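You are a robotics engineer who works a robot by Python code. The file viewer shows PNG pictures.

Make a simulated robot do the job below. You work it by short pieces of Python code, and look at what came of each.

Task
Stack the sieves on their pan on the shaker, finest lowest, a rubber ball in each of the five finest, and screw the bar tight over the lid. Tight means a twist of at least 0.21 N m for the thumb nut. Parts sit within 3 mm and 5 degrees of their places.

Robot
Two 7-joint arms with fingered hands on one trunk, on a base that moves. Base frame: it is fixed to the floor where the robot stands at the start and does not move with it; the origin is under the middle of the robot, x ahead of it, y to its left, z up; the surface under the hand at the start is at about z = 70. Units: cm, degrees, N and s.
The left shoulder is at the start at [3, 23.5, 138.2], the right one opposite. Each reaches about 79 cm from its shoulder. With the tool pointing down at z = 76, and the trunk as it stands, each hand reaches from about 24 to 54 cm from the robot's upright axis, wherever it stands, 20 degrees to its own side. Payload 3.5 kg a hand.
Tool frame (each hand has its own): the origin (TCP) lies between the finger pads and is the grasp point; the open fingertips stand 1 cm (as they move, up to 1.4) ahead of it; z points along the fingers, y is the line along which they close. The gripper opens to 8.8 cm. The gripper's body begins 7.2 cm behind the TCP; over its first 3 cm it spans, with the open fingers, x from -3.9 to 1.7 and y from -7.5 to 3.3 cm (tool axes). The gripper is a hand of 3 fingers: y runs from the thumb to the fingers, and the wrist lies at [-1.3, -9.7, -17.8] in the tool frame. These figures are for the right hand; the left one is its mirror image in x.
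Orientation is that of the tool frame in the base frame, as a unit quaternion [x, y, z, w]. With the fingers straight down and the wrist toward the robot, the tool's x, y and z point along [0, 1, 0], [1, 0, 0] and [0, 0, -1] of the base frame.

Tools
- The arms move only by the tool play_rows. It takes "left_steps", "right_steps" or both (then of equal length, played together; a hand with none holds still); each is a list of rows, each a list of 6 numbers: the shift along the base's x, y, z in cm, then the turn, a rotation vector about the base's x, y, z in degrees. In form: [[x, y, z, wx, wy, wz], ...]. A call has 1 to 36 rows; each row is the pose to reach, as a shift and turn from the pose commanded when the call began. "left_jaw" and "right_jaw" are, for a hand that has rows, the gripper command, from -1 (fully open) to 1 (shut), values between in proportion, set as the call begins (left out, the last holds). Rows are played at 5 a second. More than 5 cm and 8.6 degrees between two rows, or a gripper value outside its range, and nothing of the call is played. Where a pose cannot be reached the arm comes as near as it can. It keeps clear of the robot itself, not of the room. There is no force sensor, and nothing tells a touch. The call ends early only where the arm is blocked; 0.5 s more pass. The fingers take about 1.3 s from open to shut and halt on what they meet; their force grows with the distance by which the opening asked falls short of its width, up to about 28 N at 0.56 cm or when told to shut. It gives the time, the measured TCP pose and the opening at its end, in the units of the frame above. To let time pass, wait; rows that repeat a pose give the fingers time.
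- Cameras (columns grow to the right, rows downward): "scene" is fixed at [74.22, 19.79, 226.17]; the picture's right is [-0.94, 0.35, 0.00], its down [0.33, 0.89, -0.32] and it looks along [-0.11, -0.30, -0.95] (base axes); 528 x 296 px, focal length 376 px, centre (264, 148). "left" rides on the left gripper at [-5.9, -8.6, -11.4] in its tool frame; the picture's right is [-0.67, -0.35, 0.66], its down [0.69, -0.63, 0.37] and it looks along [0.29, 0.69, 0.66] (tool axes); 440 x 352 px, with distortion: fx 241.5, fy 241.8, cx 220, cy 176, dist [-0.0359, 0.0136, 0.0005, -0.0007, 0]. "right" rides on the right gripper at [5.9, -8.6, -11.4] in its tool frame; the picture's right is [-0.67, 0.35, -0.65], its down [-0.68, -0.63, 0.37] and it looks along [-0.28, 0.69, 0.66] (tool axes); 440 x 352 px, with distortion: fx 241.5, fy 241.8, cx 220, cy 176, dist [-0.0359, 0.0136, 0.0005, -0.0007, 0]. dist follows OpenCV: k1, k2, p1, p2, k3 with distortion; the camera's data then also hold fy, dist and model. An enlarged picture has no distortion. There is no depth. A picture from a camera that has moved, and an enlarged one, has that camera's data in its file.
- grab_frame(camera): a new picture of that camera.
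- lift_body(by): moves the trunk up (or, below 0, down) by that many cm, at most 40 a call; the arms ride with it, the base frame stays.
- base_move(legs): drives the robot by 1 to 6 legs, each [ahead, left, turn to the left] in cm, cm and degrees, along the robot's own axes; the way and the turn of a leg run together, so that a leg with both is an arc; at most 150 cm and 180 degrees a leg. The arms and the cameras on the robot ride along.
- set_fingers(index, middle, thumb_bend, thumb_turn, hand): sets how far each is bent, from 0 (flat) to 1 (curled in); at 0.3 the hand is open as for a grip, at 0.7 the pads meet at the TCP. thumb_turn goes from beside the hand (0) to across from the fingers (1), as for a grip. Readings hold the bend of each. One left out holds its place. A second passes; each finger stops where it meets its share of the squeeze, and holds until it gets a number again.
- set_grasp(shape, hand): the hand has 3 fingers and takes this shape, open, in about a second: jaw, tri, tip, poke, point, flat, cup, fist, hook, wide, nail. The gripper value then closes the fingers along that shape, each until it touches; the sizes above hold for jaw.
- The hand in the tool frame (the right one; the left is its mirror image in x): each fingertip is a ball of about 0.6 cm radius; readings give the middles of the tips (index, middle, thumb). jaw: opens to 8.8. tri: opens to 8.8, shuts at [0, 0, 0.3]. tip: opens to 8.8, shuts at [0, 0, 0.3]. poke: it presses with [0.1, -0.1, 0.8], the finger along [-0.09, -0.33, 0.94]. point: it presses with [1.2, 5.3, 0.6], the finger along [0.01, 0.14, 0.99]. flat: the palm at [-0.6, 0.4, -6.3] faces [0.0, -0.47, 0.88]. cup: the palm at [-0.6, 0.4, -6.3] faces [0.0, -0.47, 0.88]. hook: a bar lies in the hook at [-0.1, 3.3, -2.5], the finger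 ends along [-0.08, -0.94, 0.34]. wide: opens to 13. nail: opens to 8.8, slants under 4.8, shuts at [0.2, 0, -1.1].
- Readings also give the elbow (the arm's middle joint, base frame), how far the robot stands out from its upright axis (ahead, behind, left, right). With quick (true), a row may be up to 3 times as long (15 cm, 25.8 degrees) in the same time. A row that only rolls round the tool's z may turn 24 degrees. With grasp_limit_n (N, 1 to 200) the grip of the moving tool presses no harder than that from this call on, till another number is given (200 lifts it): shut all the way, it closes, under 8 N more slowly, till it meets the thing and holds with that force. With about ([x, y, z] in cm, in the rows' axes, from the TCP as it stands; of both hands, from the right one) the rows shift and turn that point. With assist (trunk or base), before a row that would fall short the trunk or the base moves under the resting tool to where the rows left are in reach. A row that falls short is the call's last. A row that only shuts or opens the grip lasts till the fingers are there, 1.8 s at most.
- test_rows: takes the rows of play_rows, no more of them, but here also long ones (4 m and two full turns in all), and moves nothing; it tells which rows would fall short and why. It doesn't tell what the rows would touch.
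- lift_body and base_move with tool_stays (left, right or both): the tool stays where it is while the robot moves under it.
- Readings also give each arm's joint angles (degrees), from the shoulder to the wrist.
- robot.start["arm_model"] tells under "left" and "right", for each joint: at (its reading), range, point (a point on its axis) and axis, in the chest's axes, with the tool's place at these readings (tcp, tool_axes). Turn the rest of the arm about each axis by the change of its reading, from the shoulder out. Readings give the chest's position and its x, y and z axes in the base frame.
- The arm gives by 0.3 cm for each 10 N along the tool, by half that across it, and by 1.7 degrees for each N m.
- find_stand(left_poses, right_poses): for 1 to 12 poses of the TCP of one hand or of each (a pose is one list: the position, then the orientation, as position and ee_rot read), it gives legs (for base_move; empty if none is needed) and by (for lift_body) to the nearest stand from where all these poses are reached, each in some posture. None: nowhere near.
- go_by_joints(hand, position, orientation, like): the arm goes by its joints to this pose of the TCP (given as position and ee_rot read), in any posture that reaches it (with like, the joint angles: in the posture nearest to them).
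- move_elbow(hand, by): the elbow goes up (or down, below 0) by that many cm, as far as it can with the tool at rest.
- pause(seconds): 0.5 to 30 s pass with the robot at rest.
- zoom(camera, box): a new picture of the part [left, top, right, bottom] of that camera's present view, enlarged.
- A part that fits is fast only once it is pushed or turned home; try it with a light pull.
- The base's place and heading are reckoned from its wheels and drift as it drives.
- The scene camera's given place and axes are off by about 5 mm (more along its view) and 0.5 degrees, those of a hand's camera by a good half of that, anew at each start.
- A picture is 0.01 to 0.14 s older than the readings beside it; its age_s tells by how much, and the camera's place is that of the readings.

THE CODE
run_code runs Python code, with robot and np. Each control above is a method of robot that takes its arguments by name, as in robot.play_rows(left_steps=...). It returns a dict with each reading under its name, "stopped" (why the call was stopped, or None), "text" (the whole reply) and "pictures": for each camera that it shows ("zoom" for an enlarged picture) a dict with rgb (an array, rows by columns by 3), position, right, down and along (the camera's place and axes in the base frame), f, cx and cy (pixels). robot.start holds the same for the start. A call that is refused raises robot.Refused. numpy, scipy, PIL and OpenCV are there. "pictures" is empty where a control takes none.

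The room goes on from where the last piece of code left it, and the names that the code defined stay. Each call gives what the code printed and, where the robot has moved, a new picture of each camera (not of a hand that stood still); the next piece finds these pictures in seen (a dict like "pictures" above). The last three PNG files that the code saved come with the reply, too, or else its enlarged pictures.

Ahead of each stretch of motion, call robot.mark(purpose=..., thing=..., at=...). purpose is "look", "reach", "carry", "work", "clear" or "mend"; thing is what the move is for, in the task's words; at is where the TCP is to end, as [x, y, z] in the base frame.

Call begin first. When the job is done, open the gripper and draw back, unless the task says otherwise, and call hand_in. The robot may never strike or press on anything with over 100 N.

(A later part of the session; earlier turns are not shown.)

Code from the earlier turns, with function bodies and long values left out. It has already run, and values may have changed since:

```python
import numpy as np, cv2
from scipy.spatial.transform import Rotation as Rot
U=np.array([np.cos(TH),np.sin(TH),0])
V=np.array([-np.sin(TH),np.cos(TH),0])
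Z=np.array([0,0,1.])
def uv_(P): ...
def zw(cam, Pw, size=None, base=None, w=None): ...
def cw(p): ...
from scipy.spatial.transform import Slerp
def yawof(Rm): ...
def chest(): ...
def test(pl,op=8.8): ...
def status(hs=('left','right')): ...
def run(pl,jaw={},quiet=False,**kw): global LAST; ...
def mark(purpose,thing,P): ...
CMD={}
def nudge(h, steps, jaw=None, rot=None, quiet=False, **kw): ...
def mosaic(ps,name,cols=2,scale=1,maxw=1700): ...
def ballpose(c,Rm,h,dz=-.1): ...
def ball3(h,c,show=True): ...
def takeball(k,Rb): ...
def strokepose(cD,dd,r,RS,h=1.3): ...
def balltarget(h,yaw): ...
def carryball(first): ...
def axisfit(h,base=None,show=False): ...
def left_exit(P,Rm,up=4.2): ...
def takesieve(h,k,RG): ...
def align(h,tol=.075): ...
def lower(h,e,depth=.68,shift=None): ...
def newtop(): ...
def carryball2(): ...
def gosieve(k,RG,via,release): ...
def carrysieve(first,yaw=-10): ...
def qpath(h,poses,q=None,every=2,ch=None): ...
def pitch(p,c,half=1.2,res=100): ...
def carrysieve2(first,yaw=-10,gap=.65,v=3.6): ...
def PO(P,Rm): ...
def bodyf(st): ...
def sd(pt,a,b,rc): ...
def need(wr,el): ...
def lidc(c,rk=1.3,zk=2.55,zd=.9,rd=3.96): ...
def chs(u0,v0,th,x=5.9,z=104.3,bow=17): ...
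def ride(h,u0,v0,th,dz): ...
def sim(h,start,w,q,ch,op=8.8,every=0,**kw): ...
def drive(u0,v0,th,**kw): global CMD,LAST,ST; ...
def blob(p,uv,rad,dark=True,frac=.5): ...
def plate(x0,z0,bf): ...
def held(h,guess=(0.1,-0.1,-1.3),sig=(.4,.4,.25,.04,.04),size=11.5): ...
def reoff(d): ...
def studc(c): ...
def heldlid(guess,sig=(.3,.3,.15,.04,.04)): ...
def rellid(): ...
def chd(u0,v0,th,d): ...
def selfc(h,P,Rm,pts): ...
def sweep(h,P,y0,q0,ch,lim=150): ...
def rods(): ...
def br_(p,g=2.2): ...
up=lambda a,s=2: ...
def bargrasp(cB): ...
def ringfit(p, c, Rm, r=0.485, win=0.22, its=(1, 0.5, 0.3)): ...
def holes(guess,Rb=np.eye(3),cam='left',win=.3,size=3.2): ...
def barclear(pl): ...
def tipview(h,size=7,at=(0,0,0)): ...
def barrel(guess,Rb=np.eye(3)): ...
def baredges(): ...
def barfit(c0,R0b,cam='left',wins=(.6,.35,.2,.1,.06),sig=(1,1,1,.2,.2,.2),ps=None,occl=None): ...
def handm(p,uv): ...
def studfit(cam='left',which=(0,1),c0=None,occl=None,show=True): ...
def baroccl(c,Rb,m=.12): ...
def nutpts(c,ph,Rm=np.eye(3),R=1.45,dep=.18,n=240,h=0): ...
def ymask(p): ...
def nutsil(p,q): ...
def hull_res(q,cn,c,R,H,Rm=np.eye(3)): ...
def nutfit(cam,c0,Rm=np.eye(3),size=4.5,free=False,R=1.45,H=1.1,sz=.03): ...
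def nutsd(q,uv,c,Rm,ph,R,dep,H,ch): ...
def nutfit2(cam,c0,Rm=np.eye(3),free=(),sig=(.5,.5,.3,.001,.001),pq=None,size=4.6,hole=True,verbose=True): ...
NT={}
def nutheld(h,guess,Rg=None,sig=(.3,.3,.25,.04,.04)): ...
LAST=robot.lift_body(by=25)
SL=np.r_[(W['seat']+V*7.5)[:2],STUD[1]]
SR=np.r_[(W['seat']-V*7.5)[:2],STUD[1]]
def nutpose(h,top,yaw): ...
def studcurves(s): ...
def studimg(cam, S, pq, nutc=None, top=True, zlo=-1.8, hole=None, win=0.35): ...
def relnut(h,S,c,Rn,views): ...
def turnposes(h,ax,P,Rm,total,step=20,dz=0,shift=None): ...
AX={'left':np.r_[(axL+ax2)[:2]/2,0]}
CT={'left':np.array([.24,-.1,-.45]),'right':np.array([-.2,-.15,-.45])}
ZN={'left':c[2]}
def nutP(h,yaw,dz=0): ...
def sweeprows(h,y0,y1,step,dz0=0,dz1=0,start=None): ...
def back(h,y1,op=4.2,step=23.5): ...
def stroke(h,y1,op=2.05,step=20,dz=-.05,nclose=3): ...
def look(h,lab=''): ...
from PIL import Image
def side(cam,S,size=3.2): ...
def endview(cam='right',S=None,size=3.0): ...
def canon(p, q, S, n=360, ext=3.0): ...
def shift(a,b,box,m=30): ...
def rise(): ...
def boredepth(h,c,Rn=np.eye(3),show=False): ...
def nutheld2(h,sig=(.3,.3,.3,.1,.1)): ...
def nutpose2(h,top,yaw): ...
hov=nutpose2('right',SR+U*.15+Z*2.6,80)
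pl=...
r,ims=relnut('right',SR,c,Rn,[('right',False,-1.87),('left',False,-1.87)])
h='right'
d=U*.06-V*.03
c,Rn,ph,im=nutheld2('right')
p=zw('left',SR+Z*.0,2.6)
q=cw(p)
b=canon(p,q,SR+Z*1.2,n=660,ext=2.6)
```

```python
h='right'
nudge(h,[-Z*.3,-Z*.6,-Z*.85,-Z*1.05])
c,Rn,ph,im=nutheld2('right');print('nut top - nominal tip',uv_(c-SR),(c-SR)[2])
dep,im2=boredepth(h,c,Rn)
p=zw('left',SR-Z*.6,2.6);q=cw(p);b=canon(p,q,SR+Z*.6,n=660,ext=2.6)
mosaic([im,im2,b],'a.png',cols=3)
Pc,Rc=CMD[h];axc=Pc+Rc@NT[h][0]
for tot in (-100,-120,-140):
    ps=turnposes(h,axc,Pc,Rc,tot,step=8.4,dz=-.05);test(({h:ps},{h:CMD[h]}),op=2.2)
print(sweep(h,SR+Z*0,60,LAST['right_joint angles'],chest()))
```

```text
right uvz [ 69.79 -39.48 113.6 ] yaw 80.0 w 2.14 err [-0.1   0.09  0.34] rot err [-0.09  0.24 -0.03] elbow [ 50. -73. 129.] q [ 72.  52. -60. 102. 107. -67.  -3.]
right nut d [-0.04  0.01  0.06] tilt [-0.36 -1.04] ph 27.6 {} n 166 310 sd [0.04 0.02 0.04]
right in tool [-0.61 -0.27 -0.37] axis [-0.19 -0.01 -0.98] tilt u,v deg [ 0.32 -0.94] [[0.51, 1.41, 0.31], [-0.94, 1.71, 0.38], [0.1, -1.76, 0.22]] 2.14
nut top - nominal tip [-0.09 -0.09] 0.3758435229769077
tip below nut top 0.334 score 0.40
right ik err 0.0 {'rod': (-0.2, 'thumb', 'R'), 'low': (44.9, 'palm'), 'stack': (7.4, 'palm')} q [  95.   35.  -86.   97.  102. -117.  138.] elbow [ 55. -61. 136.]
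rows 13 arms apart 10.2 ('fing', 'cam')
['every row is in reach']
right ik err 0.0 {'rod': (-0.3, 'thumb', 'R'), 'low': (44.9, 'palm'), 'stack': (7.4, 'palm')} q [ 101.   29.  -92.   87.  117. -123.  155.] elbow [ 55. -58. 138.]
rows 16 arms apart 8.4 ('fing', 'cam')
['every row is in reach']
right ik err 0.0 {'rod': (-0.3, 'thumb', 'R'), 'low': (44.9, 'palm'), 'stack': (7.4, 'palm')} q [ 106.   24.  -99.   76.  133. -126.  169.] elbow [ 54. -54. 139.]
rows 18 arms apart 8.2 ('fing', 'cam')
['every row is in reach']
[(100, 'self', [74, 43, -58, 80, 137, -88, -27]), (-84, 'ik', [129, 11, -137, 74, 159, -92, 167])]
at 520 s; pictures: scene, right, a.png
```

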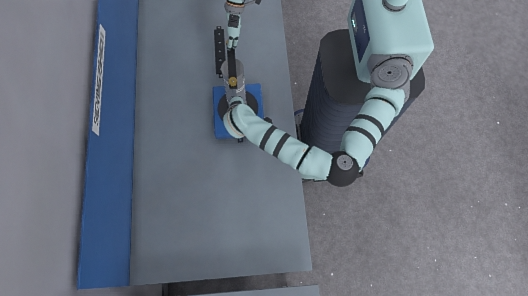

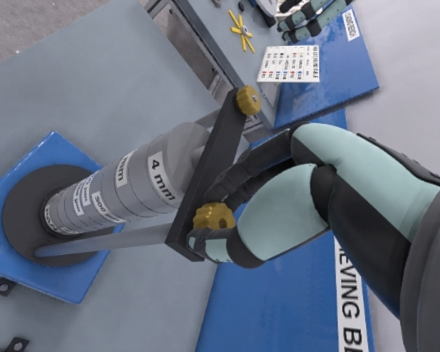

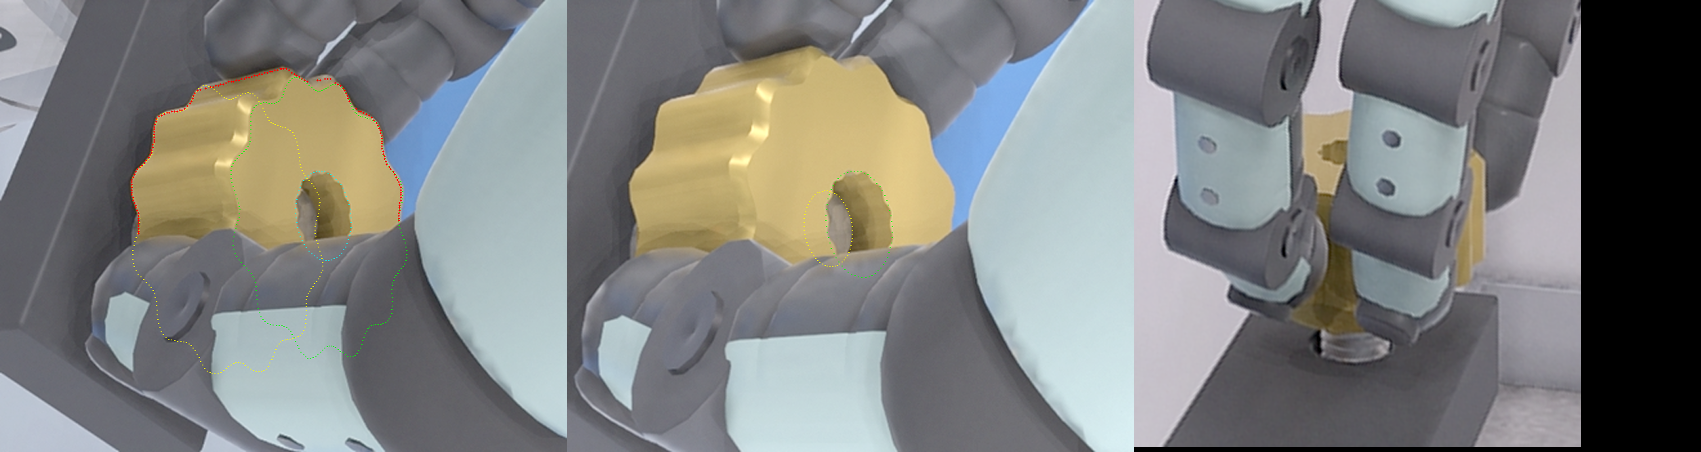

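```python
h='right'
ps=turnposes(h,axc,Pc,Rc,-130,step=8.4,dz=-.06)
mark('work','right thumb nut',ps[-1][0])
run(({h:ps},{h:CMD[h]}))
c,Rn,ph,im=nutheld2('right');print('nut top - nominal tip',uv_(c-SR),(c-SR)[2])
dep,im2=boredepth(h,c,Rn)
p=zw('left',SR-Z*.6,2.6);q=cw(p);b=canon(p,q,SR+Z*.6,n=660,ext=2.6)
mosaic([im,im2,b],'a.png',cols=3)
print('axis cmd',uv_(axc),axc[2],'left AX',uv_(AX['left']),uv_(SL),uv_(SR))
```

```text
right uvz [ 71.02 -39.62 113.49] yaw -50.2 w 2.0 err [0.09 0.14 0.29] rot err [ 0.   -0.05 -0.2 ] elbow [ 54. -56. 140.] q [ 106.   27.  -98.   83.  126. -122.  163.]
right nut d [ 0.21  0.11 -0.08] tilt [-1.42 -0.5 ] ph -3.5 {} n 174 458 sd [0.01 0.04 0.04]
right in tool [-0.37 -0.29 -0.33] axis [-0.19 -0.04 -0.98] tilt u,v deg [-1.82  1.84] [[0.64, 1.39, 0.41], [-0.88, 1.59, 0.29], [0.06, -1.88, 0.3]] 2.0
nut top - nominal tip [0.24 0.18] 0.1812861107613628
tip below nut top 0.294 score 0.31
axis cmd [ 70.38 -39.91] 113.73950968493017 left AX [ 70.56 -24.71] [ 70.36 -24.76] [ 70.36 -39.76]
at 524 s; pictures: scene, right, a.png
```

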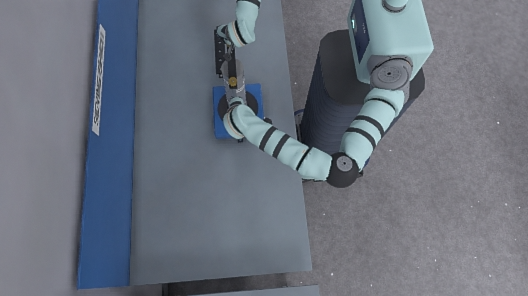

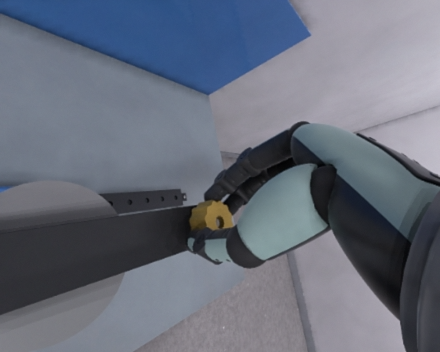

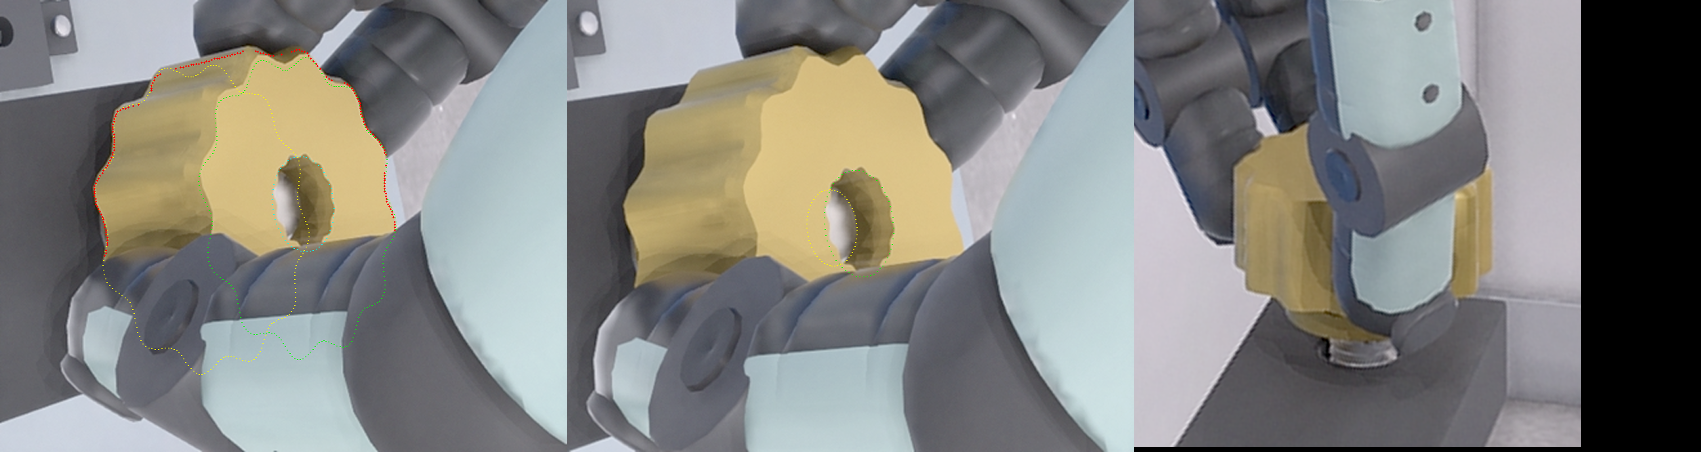

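```python
h='right'
AX[h]=np.r_[(SR+U*.08-V*.05)[:2],0];ZN[h]=113.73;RH,RL=98,-52
P0,Rm0=CMD[h];P1,Rm1=nutP(h,-50)
mid=((P0+P1)/2,Slerp([0,1],Rot.from_matrix([Rm0,Rm1]))(.5).as_matrix())
ps=[CMD[h],mid,(P1,Rm1)]+sweeprows(h,-50,RH,23.5)
ok=test(({h:ps},{h:CMD[h]}),op=4.2)
if ok:
    mark('work','right thumb nut',ps[-1][0])
    run(({h:ps},{h:CMD[h]}),jaw={h:1-2*4.2/8.8})
    NT[h]=(CT[h],None);c,ph,d0,im=look(h,'open')
    mosaic(im+[tipview(h)],'a.png',cols=3)
```

```text
right ik err 0.01 {'rod': (0.7, 'thumb', 'R'), 'low': (44.8, 'palm'), 'stack': (7.4, 'palm')} q [ 76.  46. -63.  82. 137. -83. -28.] elbow [ 52. -69. 129.]
rows 11 arms apart 8.3 ('fing', 'cam')
['every row is in reach']
right uvz [ 70.35 -39.59 113.33] yaw 98.1 w 4.21 err [0.15 0.06 0.05] rot err [-0.13  0.    0.1 ] elbow [ 53. -69. 128.] q [ 74.  44. -59.  82. 135. -86. -25.]
right nut d [-0.19 -0.15  0.15] tilt [ 0.39 -0.17] ph 25.5 {} n 283 399 sd [0.01 0.01 0.02]
right in tool [-0.03 -0.32 -0.6 ] [[0.58, 2.7, 0.24], [-0.98, 2.72, 0.3], [0.04, -2.72, 0.14]] 4.21
tip below nut top 0.294 score 0.64
open yaw 98.1 ph 25.5 ph-yaw 17.4 axis [-0.04 -0.08  0.2 ] err [0.15 0.06 0.05] [-0.13  0.    0.1 ]
at 528 s; pictures: scene, right, a.png
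```

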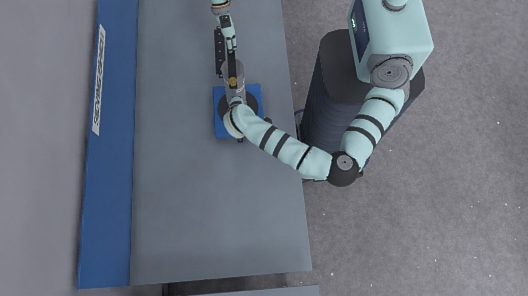

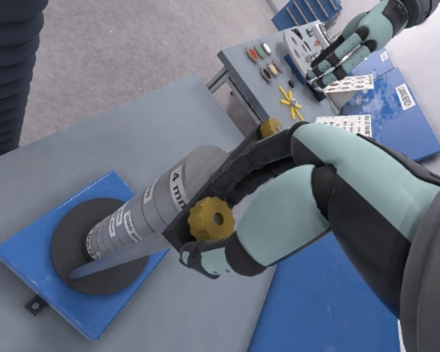

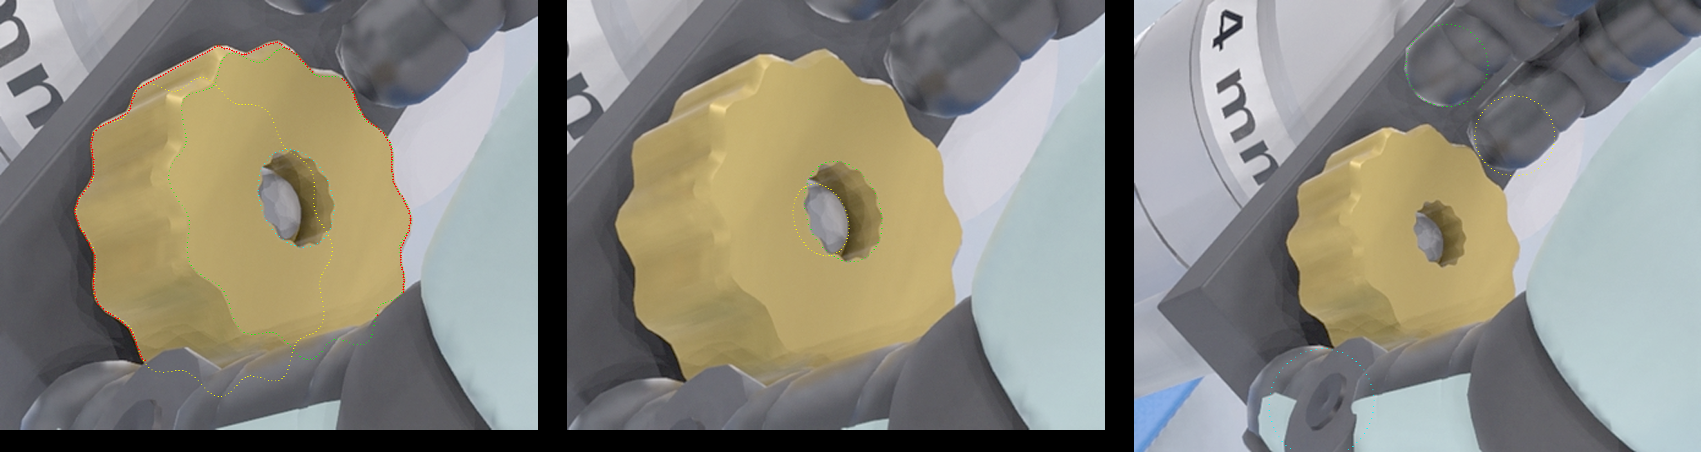

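```python
h='right';mark('work','right thumb nut',nutP(h,RL)[0]);ims=[]
for k in range(4):
    stroke(h,RL)
    NT[h]=(CT[h],None);c,ph,dep,im=look(h,'after')
    if abs(LAST[h+'_fingertips'][2][0])>.45 or (d0-dep)<.025: print('stall?');break
    back(h,RH)
    NT[h]=(CT[h],None);c,ph,d0,im=look(h,'open')
p=zw('left',SR-Z*.9,2.6);q=cw(p);b=canon(p,q,SR+Z*.4,n=660,ext=2.6)
mosaic(im+[b],'a.png',cols=3);status()
```

```text
right nut d [0.11 0.24 0.2 ] tilt [-0.4  -0.09] ph -1.1 {} n 206 405 sd [0.   0.02 0.02]
right in tool [-0.01 -0.33 -0.65] [[0.51, 1.51, 0.39], [-0.88, 1.58, 0.26], [0.11, -1.93, 0.37]] 2.13
tip below nut top 0.258 score 0.53
after yaw -52.4 ph 28.9 ph-yaw 21.3 axis [0.12 0.26 0.42] err [0.01 0.02 0.22] [-0.24  0.14 -0.41]
right nut d [-0.08 -0.18  0.13] tilt [ 0.32 -0.1 ] ph -1.7 {} n 268 385 sd [0.01 0.01 0.02]
right in tool [-0.15 -0.34 -0.58] [[0.58, 2.65, 0.31], [-0.84, 2.72, 0.33], [-0.11, -2.81, 0.31]] 3.96
tip below nut top 0.242 score 0.70
open yaw 98.1 ph 28.3 ph-yaw 20.3 axis [-0.   -0.11  0.36] err [0.07 0.07 0.23] [0.01 0.13 0.07]
right nut d [0.05 0.16 0.21] tilt [-0.42 -0.06] ph 9.5 {} n 184 402 sd [0.   0.02 0.02]
right in tool [-0.1  -0.28 -0.66] [[0.68, 1.4, 0.28], [-0.96, 1.59, 0.21], [0.18, -1.8, 0.2]] 2.29
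tip below nut top 0.202 score 0.61
after yaw -52.3 ph 9.5 ph-yaw 1.9 axis [0.09 0.29 0.36] err [0.05 0.13 0.15] [-0.1  -0.06 -0.35]
right nut d [-0.12 -0.15  0.17] tilt [ 0.33 -0.19] ph 9.3 {} n 267 392 sd [0.01 0.01 0.02]
right in tool [-0.1  -0.32 -0.62] [[0.46, 2.56, 0.31], [-0.9, 2.51, 0.27], [0.02, -2.75, 0.31]] 4.12
tip below nut top 0.19 score 0.71
open yaw 98.2 ph 9.3 ph-yaw 1.1 axis [-0.03 -0.03  0.39] err [0.09 0.12 0.22] [-0.06 -0.05  0.21]
right nut d [0.19 0.24 0.18] tilt [-0.51 -0.05] ph 10.2 {} n 202 411 sd [0.   0.02 0.02]
right in tool [ 0.07 -0.3  -0.63] [[0.51, 1.61, 0.33], [-0.92, 1.59, 0.28], [0.08, -1.85, 0.29]] 2.17
tip below nut top 0.146 score 0.61
after yaw -52.0 ph 10.2 ph-yaw 2.2 axis [0.27 0.22 0.35] err [ 0.08 -0.02  0.17] [ 0.19  0.03 -0.01]
right nut d [-0.08 -0.12  0.12] tilt [ 0.3  -0.25] ph 10.1 {} n 267 390 sd [0.01 0.01 0.02]
right in tool [-0.13 -0.28 -0.57] [[0.53, 2.75, 0.33], [-0.93, 2.75, 0.3], [0.05, -2.78, 0.3]] 4.24
tip below nut top 0.138 score 0.71
open yaw 98.2 ph 10.1 ph-yaw 1.9 axis [-0.03 -0.03  0.32] err [0.06 0.09 0.2 ] [ 0.25 -0.16  0.24]
right nut d [0.06 0.19 0.14] tilt [-0.42 -0.12] ph 7.4 {} n 182 401 sd [0.   0.02 0.02]
right in tool [-0.07 -0.3  -0.59] [[0.68, 1.48, 0.33], [-0.96, 1.63, 0.2], [0.15, -1.84, 0.25]] 2.33
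tip below nut top 0.094 score 0.60
after yaw -52.0 ph 7.4 ph-yaw 29.5 axis [0.2  0.33 0.26] err [0.14 0.14 0.12] [-0.18 -0.3  -0.03]
right nut d [-0.07 -0.15  0.08] tilt [ 0.35 -0.2 ] ph 6.7 {} n 278 395 sd [0.01 0.01 0.02]
right in tool [-0.14 -0.31 -0.53] [[0.5, 2.63, 0.34], [-0.9, 2.58, 0.29], [0.07, -2.84, 0.13]] 4.17
tip below nut top 0.086 score 0.72
open yaw 98.1 ph 6.7 ph-yaw 28.6 axis [-0.12 -0.05  0.37] err [-0.04  0.1   0.29] [ 0.13 -0.13  0.11]
left uvz [ 68.73 -10.42 116.47] yaw -79.5 w 4.25 err [-0.26  0.05  0.17] rot err [ 0.06 -0.08  0.49] elbow [ 44.  14. 135.] q [ 76.  75. -69.  96. 143. -72. -29.]
right uvz [ 70.15 -39.61 113.37] yaw 98.1 w 4.17 err [-0.04  0.1   0.29] rot err [ 0.13 -0.13  0.11] elbow [ 52. -69. 129.] q [ 76.  45. -63.  83. 137. -82. -28.]
at 557 s; pictures: scene, a.png
```

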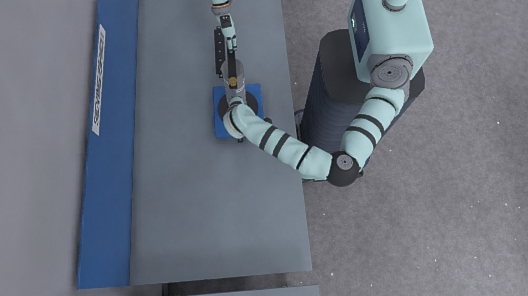

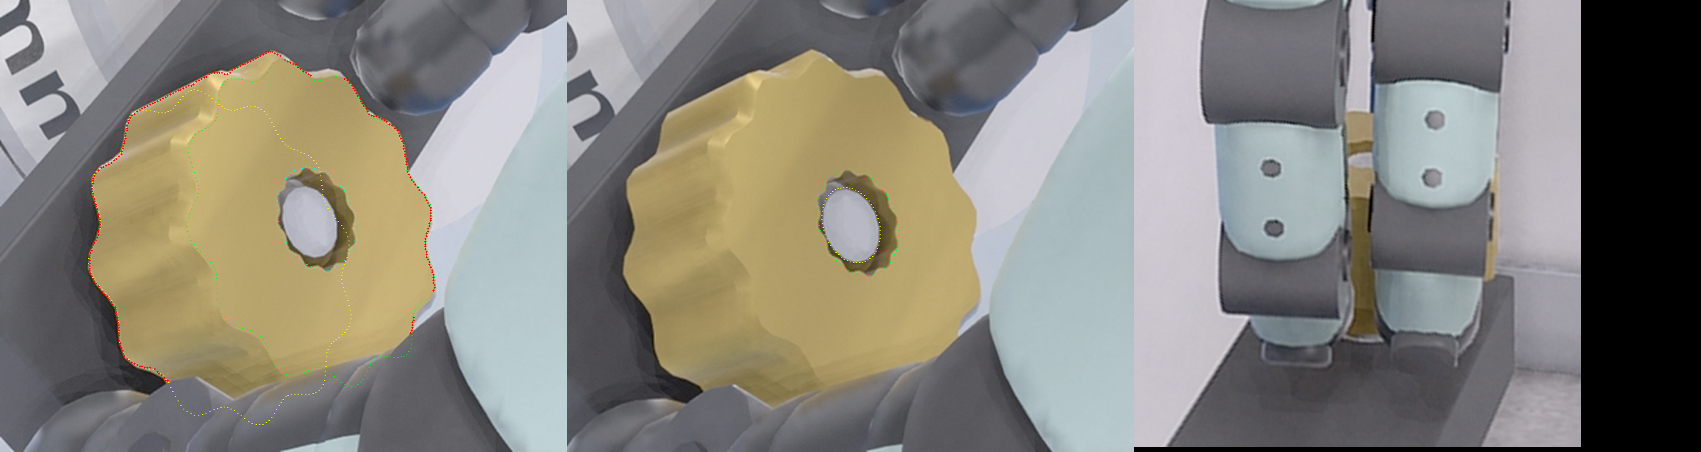

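```python
h='right';ZN[h]+=.13;AX[h]=AX[h]+np.r_[(U*.02+V*.03)[:2],0];mark('work','right thumb nut',nutP(h,RL)[0]);ims=[]
for k in range(4):
    stroke(h,RL)
    NT[h]=(CT[h],None);c,ph,dep,im=look(h,'after')
    if abs(LAST[h+'_fingertips'][2][0])>.45 or (d0-dep)<.025: print('stall?');break
    back(h,RH)
    NT[h]=(CT[h],None);c,ph,d0,im=look(h,'open')
p=zw('left',SR-Z*.9,2.6);q=cw(p);b=canon(p,q,SR+Z*.4,n=660,ext=2.6)
mosaic(im+[b],'a.png',cols=3);status()
```

```text
right nut d [ 0.08  0.2  -0.  ] tilt [-0.43  0.04] ph -17.6 {} n 180 381 sd [0.   0.02 0.02]
right in tool [-0.05 -0.3  -0.45] [[0.54, 1.48, 0.26], [-0.9, 1.56, 0.3], [0.14, -1.87, 0.23]] 2.17
tip below nut top 0.042 score 0.59
after yaw -52.3 ph 12.4 ph-yaw 4.7 axis [0.07 0.22 0.19] err [-0.01  0.02  0.19] [-0.17  0.22 -0.3 ]
right nut d [-0.09 -0.18 -0.04] tilt [ 0.28 -0.12] ph 12.5 {} n 266 388 sd [0.01 0.01 0.02]
right in tool [-0.14 -0.34 -0.41] [[0.58, 2.69, 0.3], [-0.9, 2.67, 0.38], [0.02, -2.71, 0.36]] 4.21
tip below nut top 0.034 score 0.73
open yaw 98.0 ph 12.5 ph-yaw 4.5 axis [-0.07 -0.04  0.16] err [0.02 0.14 0.2 ] [-0.02 -0.    0.01]
right nut d [-0.    0.2  -0.01] tilt [-0.29  0.03] ph -6.1 {} n 179 396 sd [0.   0.02 0.02]
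right in tool [-0.12 -0.33 -0.44] [[0.6, 1.41, 0.33], [-0.86, 1.63, 0.29], [0.16, -1.78, 0.19]] 2.18
tip below nut top -0.002 score 0.56
after yaw -51.8 ph 23.9 ph-yaw 15.7 axis [0.11 0.23 0.28] err [0.11 0.03 0.29] [-0.19 -0.2   0.19]
right nut d [-0.09 -0.16 -0.02] tilt [ 0.46 -0.07] ph 24.1 {} n 279 395 sd [0.01 0.01 0.02]
right in tool [-0.13 -0.32 -0.44] [[0.5, 2.71, 0.33], [-0.93, 2.73, 0.25], [0.01, -2.74, 0.17]] 4.24
tip below nut top -0.014 score 0.74
open yaw 98.2 ph 24.1 ph-yaw 15.9 axis [-0.06 -0.09  0.24] err [0.03 0.07 0.25] [ 0.19 -0.06  0.17]
right nut d [ 0.1   0.25 -0.08] tilt [-0.41  0.08] ph -17.6 {} n 188 388 sd [0.   0.02 0.02]
right in tool [-0.01 -0.34 -0.37] [[0.5, 1.64, 0.25], [-1.02, 1.61, 0.38], [0.16, -1.89, 0.25]] 2.11
tip below nut top -0.05 score 0.64
after yaw -52.3 ph 12.4 ph-yaw 4.8 axis [0.09 0.21 0.26] err [-0.01 -0.04  0.34] [-0.04 -0.24 -0.35]
right nut d [-0.11 -0.2   0.02] tilt [ 0.29 -0.12] ph 12.8 {} n 266 390 sd [0.01 0.01 0.02]
right in tool [-0.11 -0.36 -0.47] [[0.49, 2.71, 0.41], [-1.03, 2.72, 0.43], [0.03, -2.79, 0.3]] 3.94
tip below nut top -0.058 score 0.78
open yaw 98.3 ph 12.8 ph-yaw 4.4 axis [-0.2  -0.11  0.16] err [-0.08  0.09  0.13] [-0.04 -0.01  0.35]
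right nut d [0.19 0.26 0.02] tilt [-0.51 -0.06] ph 30.1 {} n 216 415 sd [0.   0.02 0.02]
right in tool [ 0.08 -0.32 -0.47] [[0.63, 1.6, 0.25], [-0.9, 1.69, 0.41], [-0.05, -1.95, 0.27]] 2.05
tip below nut top -0.086 score 0.53
after yaw -52.4 ph 0.1 ph-yaw 22.5 axis [0.02 0.2  0.22] err [-0.18 -0.06  0.2 ] [ 0.01 -0.07 -0.39]
right nut d [-0.04 -0.14  0.02] tilt [ 0.29 -0.09] ph 30.3 {} n 259 381 sd [0.01 0.01 0.02]
right in tool [-0.18 -0.3  -0.47] [[0.5, 2.69, 0.41], [-0.89, 2.69, 0.37], [-0.06, -2.78, 0.33]] 4.13
tip below nut top -0.09 score 0.66
open yaw 98.2 ph 0.3 ph-yaw 22.1 axis [-0.13 -0.19  0.2 ] err [-0.1  -0.05  0.18] [-0.16  0.08  0.16]
left uvz [ 68.7  -10.45 116.49] yaw -79.5 w 4.25 err [-0.31  0.03  0.19] rot err [ 0.07 -0.11  0.5 ] elbow [ 43.  14. 135.] q [ 76.  75. -69.  96. 143. -72. -29.]
right uvz [ 70.16 -39.73 113.19] yaw 98.2 w 4.13 err [-0.1  -0.05  0.18] rot err [-0.16  0.08  0.16] elbow [ 52. -69. 131.] q [ 78.  46. -67.  82. 138. -80. -30.]
at 585 s; pictures: scene, a.png
```

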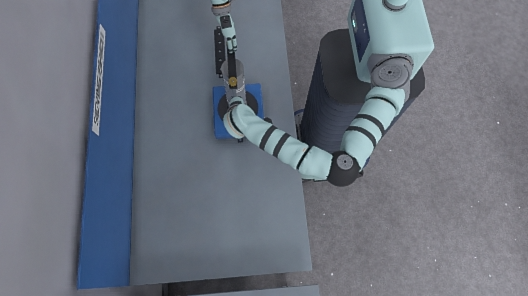

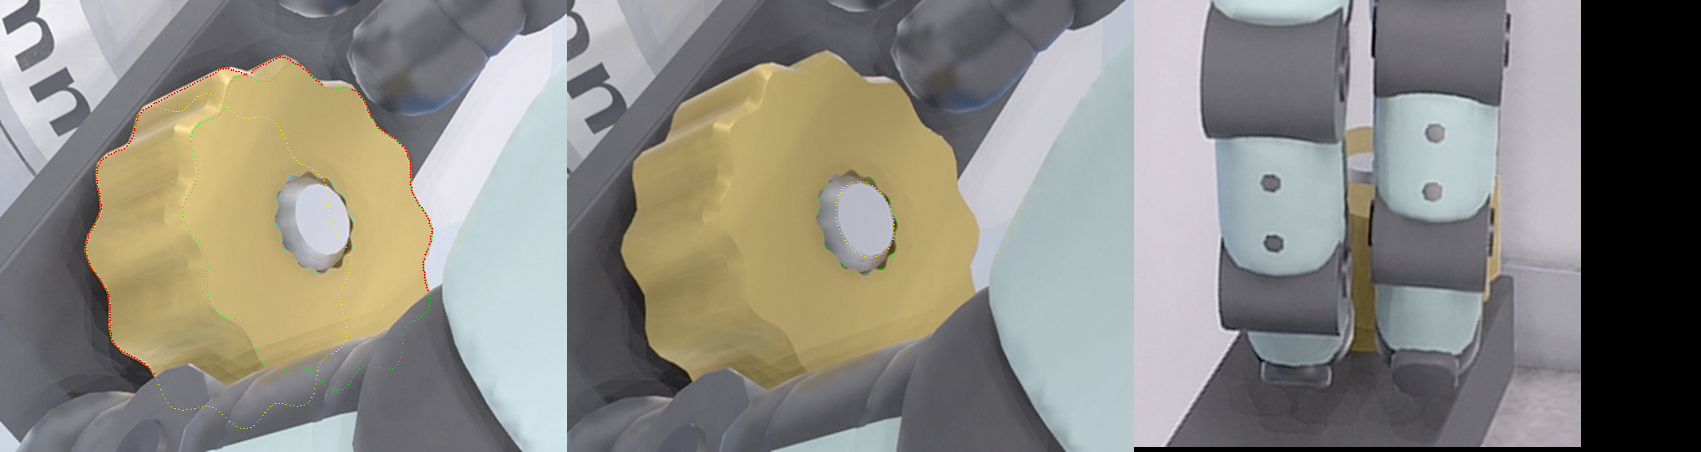

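```python
h='right';mark('work','right thumb nut',nutP(h,RL)[0])
def step(h,dy,n=2,jaw=None,pre=0,dz=0):
    y0=yawof(CMD[h][1]);ps=[nutP(h,y0)]*pre+[nutP(h,y0+dy*(i+1)/n,dz*(i+1)/n) for i in range(n)]
    run(({h:ps},{h:CMD[h]}),jaw={} if jaw is None else {h:jaw},quiet=True);ZN[h]+=dz
def probe(h,lab=''):
    NT[h]=(CT[h],None);c,ph,dep,im=look(h,lab);print('   bend',LAST[h+'_bend']);return c,np.degrees(ph)%30,dep,im
ph0=.3
step(h,-24,jaw=1-2*2.05/8.8,pre=4)
c,ph1,dep,im=probe(h,'s1');print('turned',(ph0-ph1)%30)
mosaic(im+[tipview(h)],'a.png',cols=3)
```

```text
right nut d [-0.04 -0.06  0.04] tilt [ 0.16 -0.  ] ph 11.8 {} n 192 305 sd [0.02 0.01 0.02]
right in tool [-0.2  -0.22 -0.49] [[0.58, 1.47, 0.3], [-0.89, 1.77, 0.34], [0.02, -1.83, 0.22]] 2.29
tip below nut top -0.094 score 0.61
s1 yaw 74.0 ph 11.8 ph-yaw 27.9 axis [-0.21 -0.05  0.35] err [-0.18  0.01  0.31] [ 0.16  0.15 -0.05]
   bend [0.62, 0.6, 0.59, 1.0]
turned 18.471063000162037
at 587 s; pictures: scene, right, a.png
```

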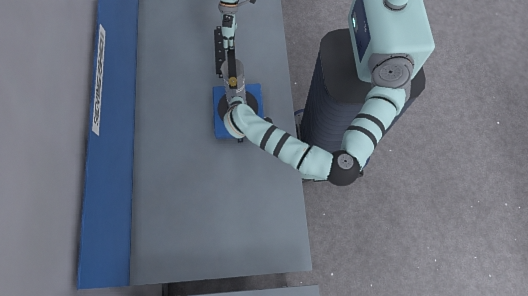

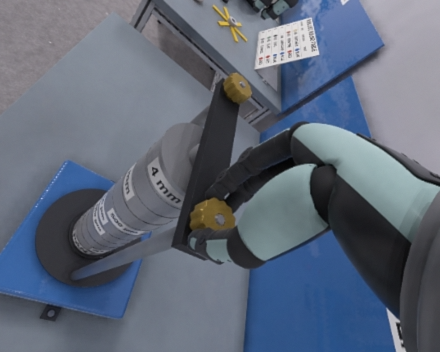

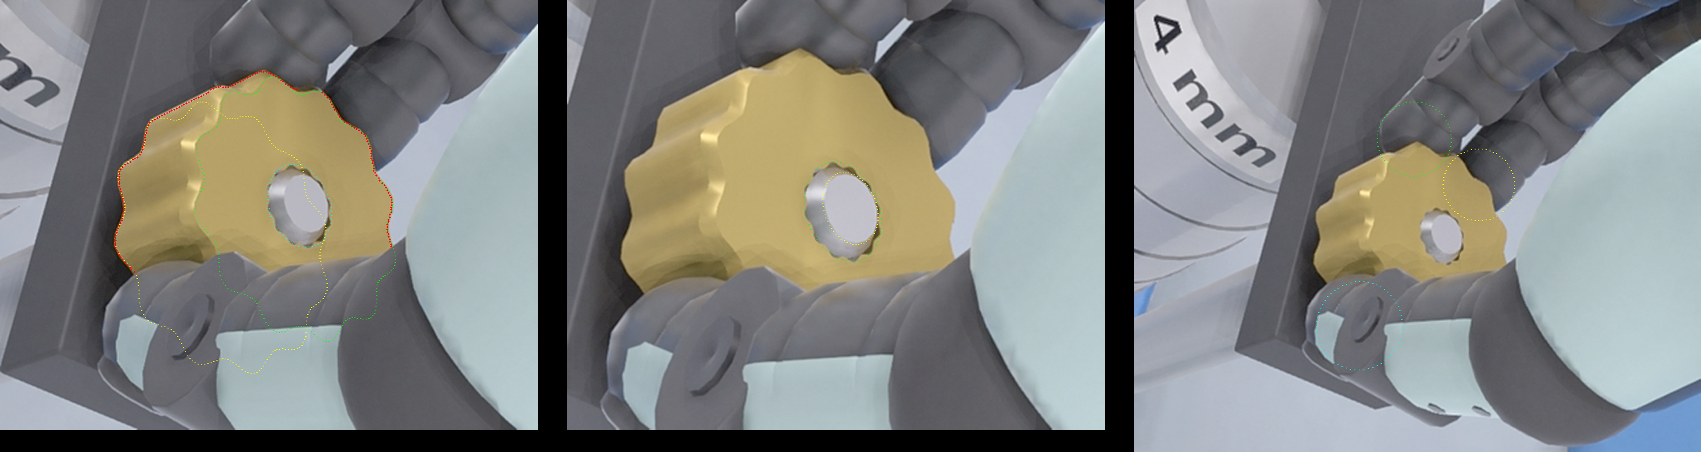

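```python
for k in range(3):
    ph0=ph1;step(h,-42,n=3,dz=-.015)
    c,ph1,dep,im=probe(h,'s');lag=(42-(ph0-ph1)+5)%30-5;print('lag',lag)
    if lag>9 or LAST[h+'_fingertips'][2][0]<-.25: break
mosaic(im+[tipview(h)],'a.png',cols=3)
```

```text
right nut d [-0.13  0.02 -0.  ] tilt [ 0.07 -0.15] ph 2.2 {} n 221 365 sd [0.02 0.   0.02]
right in tool [-0.14 -0.27 -0.45] [[0.59, 1.33, 0.25], [-0.88, 1.74, 0.26], [0.07, -1.8, 0.2]] 2.05
tip below nut top -0.102 score 0.60
s yaw 32.1 ph 2.2 ph-yaw 0.1 axis [-0.08  0.2   0.33] err [0.05 0.18 0.33] [ 0.07 -0.02  0.1 ]
   bend [0.63, 0.6, 0.6, 1.0]
lag 2.419838298200652
right nut d [-0.04  0.22 -0.03] tilt [-0.07 -0.23] ph 22.7 {} n 192 327 sd [0.01 0.01 0.02]
right in tool [-0.02 -0.28 -0.42] [[0.51, 1.5, 0.24], [-0.88, 1.74, 0.26], [0.06, -1.88, 0.28]] 2.16
tip below nut top -0.122 score 0.60
s yaw -10.0 ph 22.7 ph-yaw 2.6 axis [0.03 0.16 0.22] err [ 0.07 -0.06  0.24] [-0.08 -0.22  0.04]
   bend [0.61, 0.6, 0.6, 1.0]
lag 2.433217809495517
right nut d [0.12 0.22 0.  ] tilt [-0.43 -0.02] ph -15.4 {} n 177 380 sd [0.   0.02 0.02]
right in tool [-0.01 -0.31 -0.45] [[0.53, 1.62, 0.29], [-0.86, 1.84, 0.27], [-0.05, -1.98, 0.3]] 2.23
tip below nut top -0.134 score 0.50
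s yaw -52.0 ph 14.6 ph-yaw 6.6 axis [0.1  0.25 0.26] err [-0.02  0.03  0.25] [ 0.02  0.09 -0.04]
   bend [0.61, 0.59, 0.6, 1.0]
lag 3.8882345414479715
at 590 s; pictures: scene, right, a.png
```

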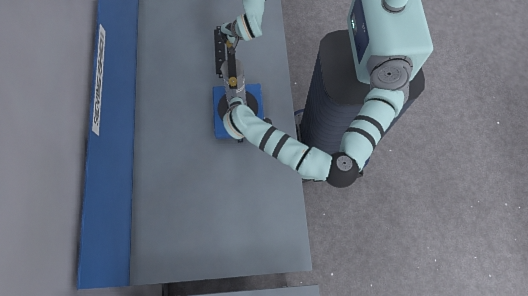

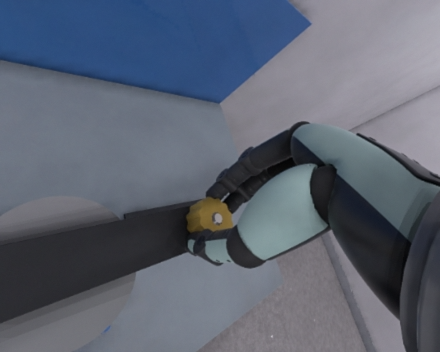

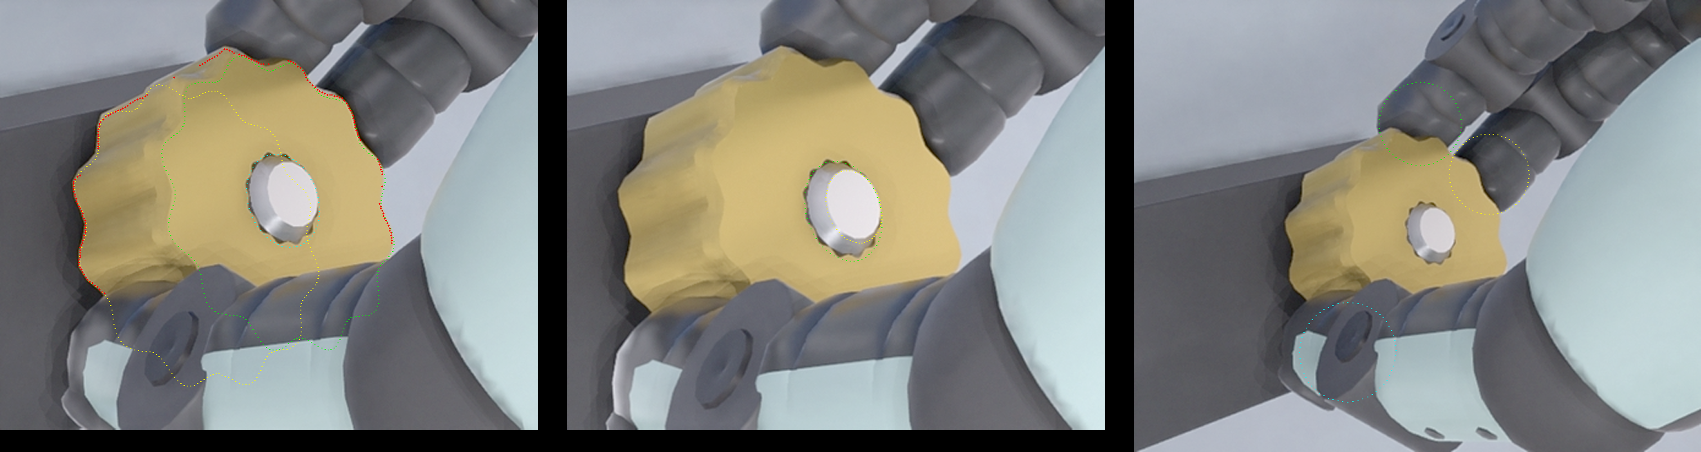

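```python
back(h,RH);c,ph1,dep,im=probe(h,'open')
for k in range(5):
    ph0=ph1;dy=40 if k==0 else 22
    step(h,-dy,n=3 if k==0 else 2,**(dict(jaw=1-2*2.05/8.8,pre=4) if k==0 else {}))
    c,ph1,dep,im=probe(h,'s');lag=(dy-(ph0-ph1)+5)%30-5;print('lag',lag)
    if lag>(12 if k==0 else 7) or LAST[h+'_fingertips'][2][0]<-.25: break
mosaic(im+[tipview(h)],'a.png',cols=3)
```

```text
right nut d [-0.13 -0.14  0.07] tilt [ 0.44 -0.28] ph 14.9 {} n 277 408 sd [0.01 0.01 0.02]
right in tool [-0.09 -0.3  -0.52] [[0.5, 2.67, 0.42], [-0.88, 2.72, 0.25], [-0.02, -2.69, 0.22]] 4.15
tip below nut top -0.142 score 0.61
open yaw 98.0 ph 14.9 ph-yaw 7.0 axis [-0.03 -0.17  0.21] err [ 0.1  -0.03  0.14] [ 0.06 -0.16 -0.04]
   bend [0.51, 0.51, 0.5, 1.0]
right nut d [-0.18 -0.07  0.05] tilt [ 0.22 -0.09] ph 20.4 {} n 202 320 sd [0.02 0.01 0.02]
right in tool [-0.13 -0.33 -0.5 ] [[0.47, 1.48, 0.32], [-0.9, 1.61, 0.32], [-0.04, -1.9, 0.15]] 2.03
tip below nut top -0.138 score 0.59
s yaw 57.8 ph 20.4 ph-yaw 22.6 axis [-0.2  -0.03  0.23] err [-0.02  0.05  0.18] [ 0.26  0.23 -0.18]
   bend [0.63, 0.61, 0.6, 1.0]
lag 15.488800100805413
at 597 s; pictures: scene, right, a.png
```

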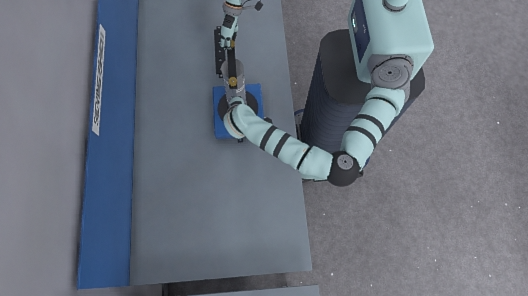

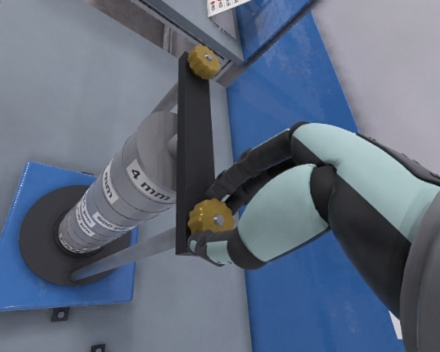

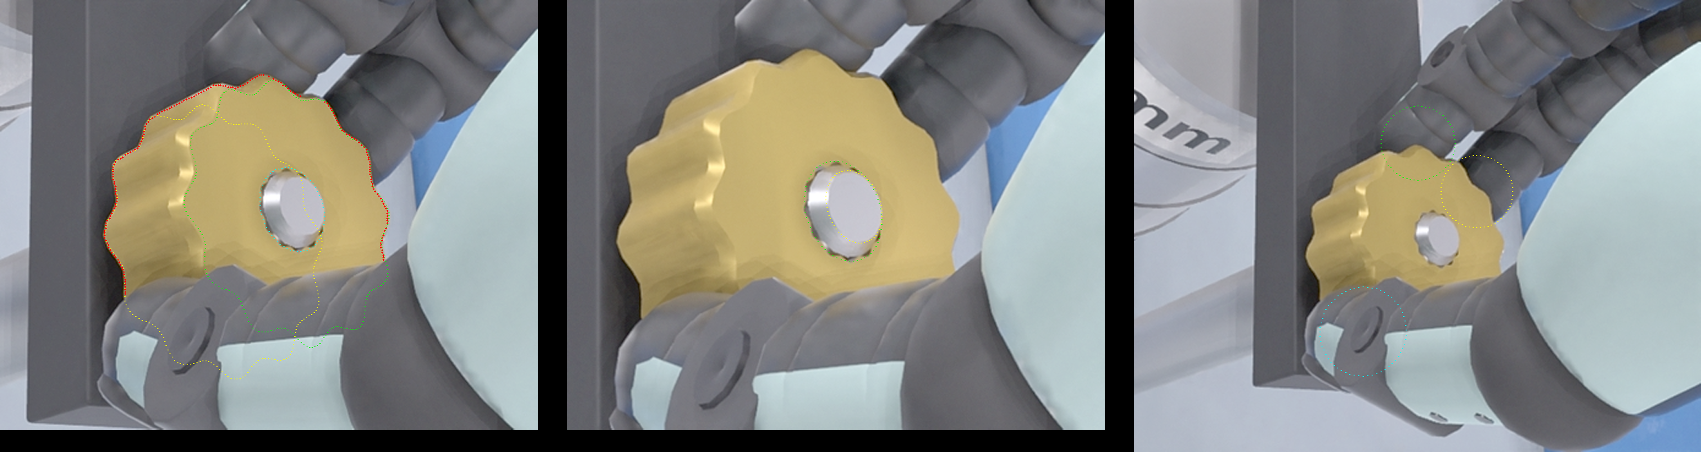

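```python
for k in range(3):
    ph0=ph1;dy=20
    step(h,-dy,n=2)
    c,ph1,dep,im=probe(h,'s');lag=(dy-(ph0-ph1)+5)%30-5;print('lag',lag)
    if lag>7 or LAST[h+'_fingertips'][2][0]<-.25: break
mosaic(im+[tipview(h)],'a.png',cols=3)
```

```text
right nut d [-0.22  0.02  0.09] tilt [ 0.19 -0.21] ph 30.6 {} n 225 358 sd [0.02 0.   0.02]
right in tool [-0.09 -0.35 -0.54] [[0.49, 1.5, 0.31], [-1.11, 1.55, 0.32], [-0.05, -1.85, 0.25]] 2.2
tip below nut top -0.146 score 0.61
s yaw 38.2 ph 0.6 ph-yaw 22.4 axis [-0.12  0.11  0.18] err [0.1  0.09 0.09] [ 0.14 -0.15  0.22]
   bend [0.62, 0.61, 0.58, 1.0]
lag 0.15123670365515451
right nut d [-0.2   0.14  0.06] tilt [ 0.04 -0.22] ph 12.2 {} n 252 386 sd [0.01 0.01 0.02]
right in tool [-0.05 -0.34 -0.51] [[0.49, 1.5, 0.31], [-0.95, 1.63, 0.29], [-0.05, -1.85, 0.25]] 2.12
tip below nut top -0.146 score 0.61
s yaw 17.8 ph 12.2 ph-yaw 24.4 axis [-0.11  0.17  0.22] err [0.09 0.03 0.17] [ 0.   -0.01 -0.2 ]
   bend [0.62, 0.61, 0.58, 1.0]
lag 1.5909398687259824
right nut d [-0.14  0.12  0.09] tilt [ 0.05 -0.26] ph 26.9 {} n 221 341 sd [0.01 0.01 0.02]
right in tool [-0.13 -0.32 -0.54] [[0.48, 1.38, 0.3], [-0.95, 1.63, 0.29], [-0.1, -1.94, 0.18]] 2.22
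tip below nut top -0.158 score 0.60
s yaw -1.8 ph 26.9 ph-yaw 28.7 axis [-0.01  0.12  0.26] err [ 0.14 -0.    0.16] [0.21 0.02 0.16]
   bend [0.63, 0.61, 0.6, 1.0]
lag 4.725589202206926
at 599 s; pictures: scene, right, a.png
```

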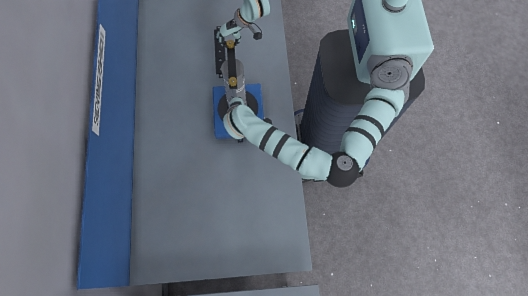

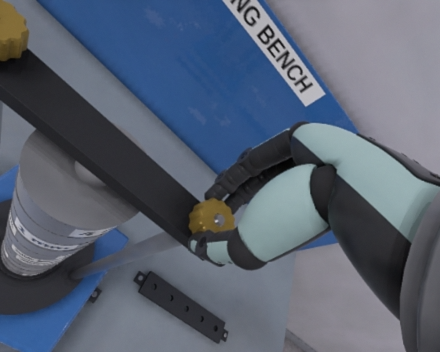

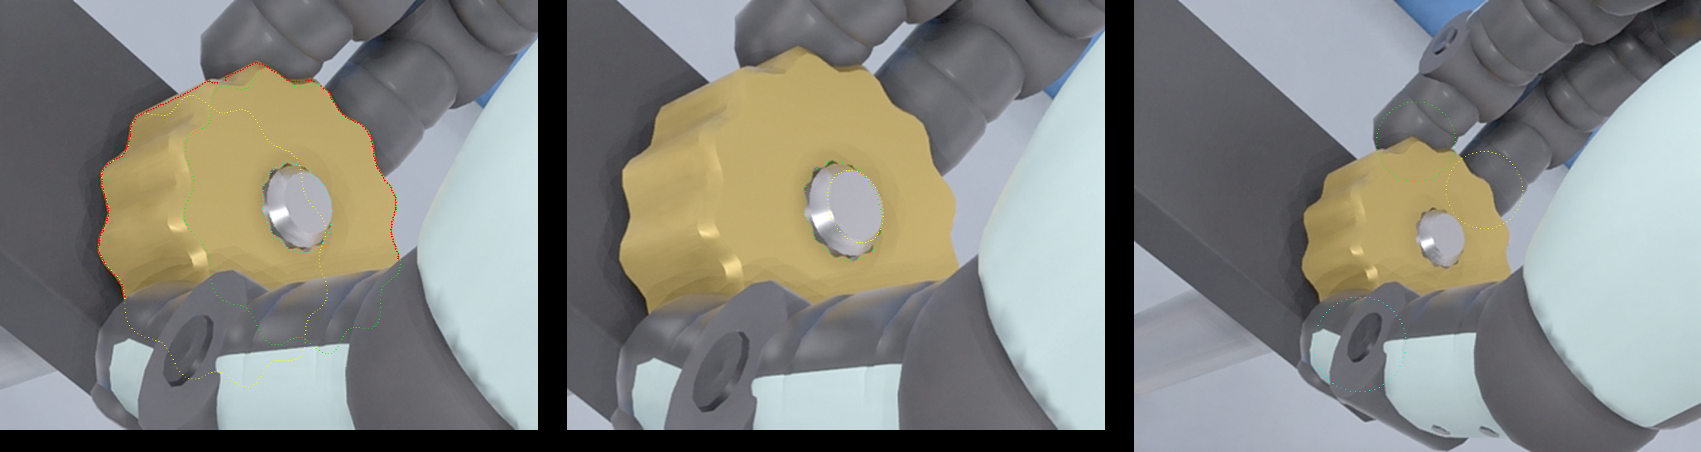

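```python
for k in range(3):
    ph0=ph1;dy=16
    step(h,-dy,n=2)
    c,ph1,dep,im=probe(h,'s');lag=(dy-(ph0-ph1)+5)%30-5;print('lag',lag)
    if lag>9 or LAST[h+'_fingertips'][2][0]<-.35: break
mosaic(im+[tipview(h)],'a.png',cols=3)
```

```text
right nut d [-0.1   0.15  0.04] tilt [-0.1  -0.24] ph 14.4 {} n 195 320 sd [0.01 0.02 0.02]
right in tool [-0.13 -0.31 -0.49] [[0.49, 1.55, 0.35], [-0.92, 1.69, 0.25], [-0.1, -1.94, 0.18]] 2.11
tip below nut top -0.162 score 0.61
s yaw -17.8 ph 14.4 ph-yaw 2.2 axis [-0.05  0.17  0.15] err [0.05 0.03 0.11] [0.1  0.12 0.24]
   bend [0.62, 0.6, 0.6, 1.0]
lag 3.5226532306408647
right nut d [0.1  0.35 0.02] tilt [-0.36 -0.22] ph 9.6 {} n 194 335 sd [0.01 0.02 0.02]
right in tool [ 0.1  -0.35 -0.47] [[0.5, 1.59, 0.29], [-0.89, 1.58, 0.3], [0.1, -1.98, 0.29]] 2.29
tip below nut top -0.162 score 0.61
s yaw -33.9 ph 9.6 ph-yaw 13.5 axis [0.04 0.29 0.32] err [-0.06 -0.06  0.3 ] [0.08 0.03 0.09]
   bend [0.61, 0.61, 0.58, 1.0]
lag 11.134399185838632
at 601 s; pictures: scene, right, a.png
```

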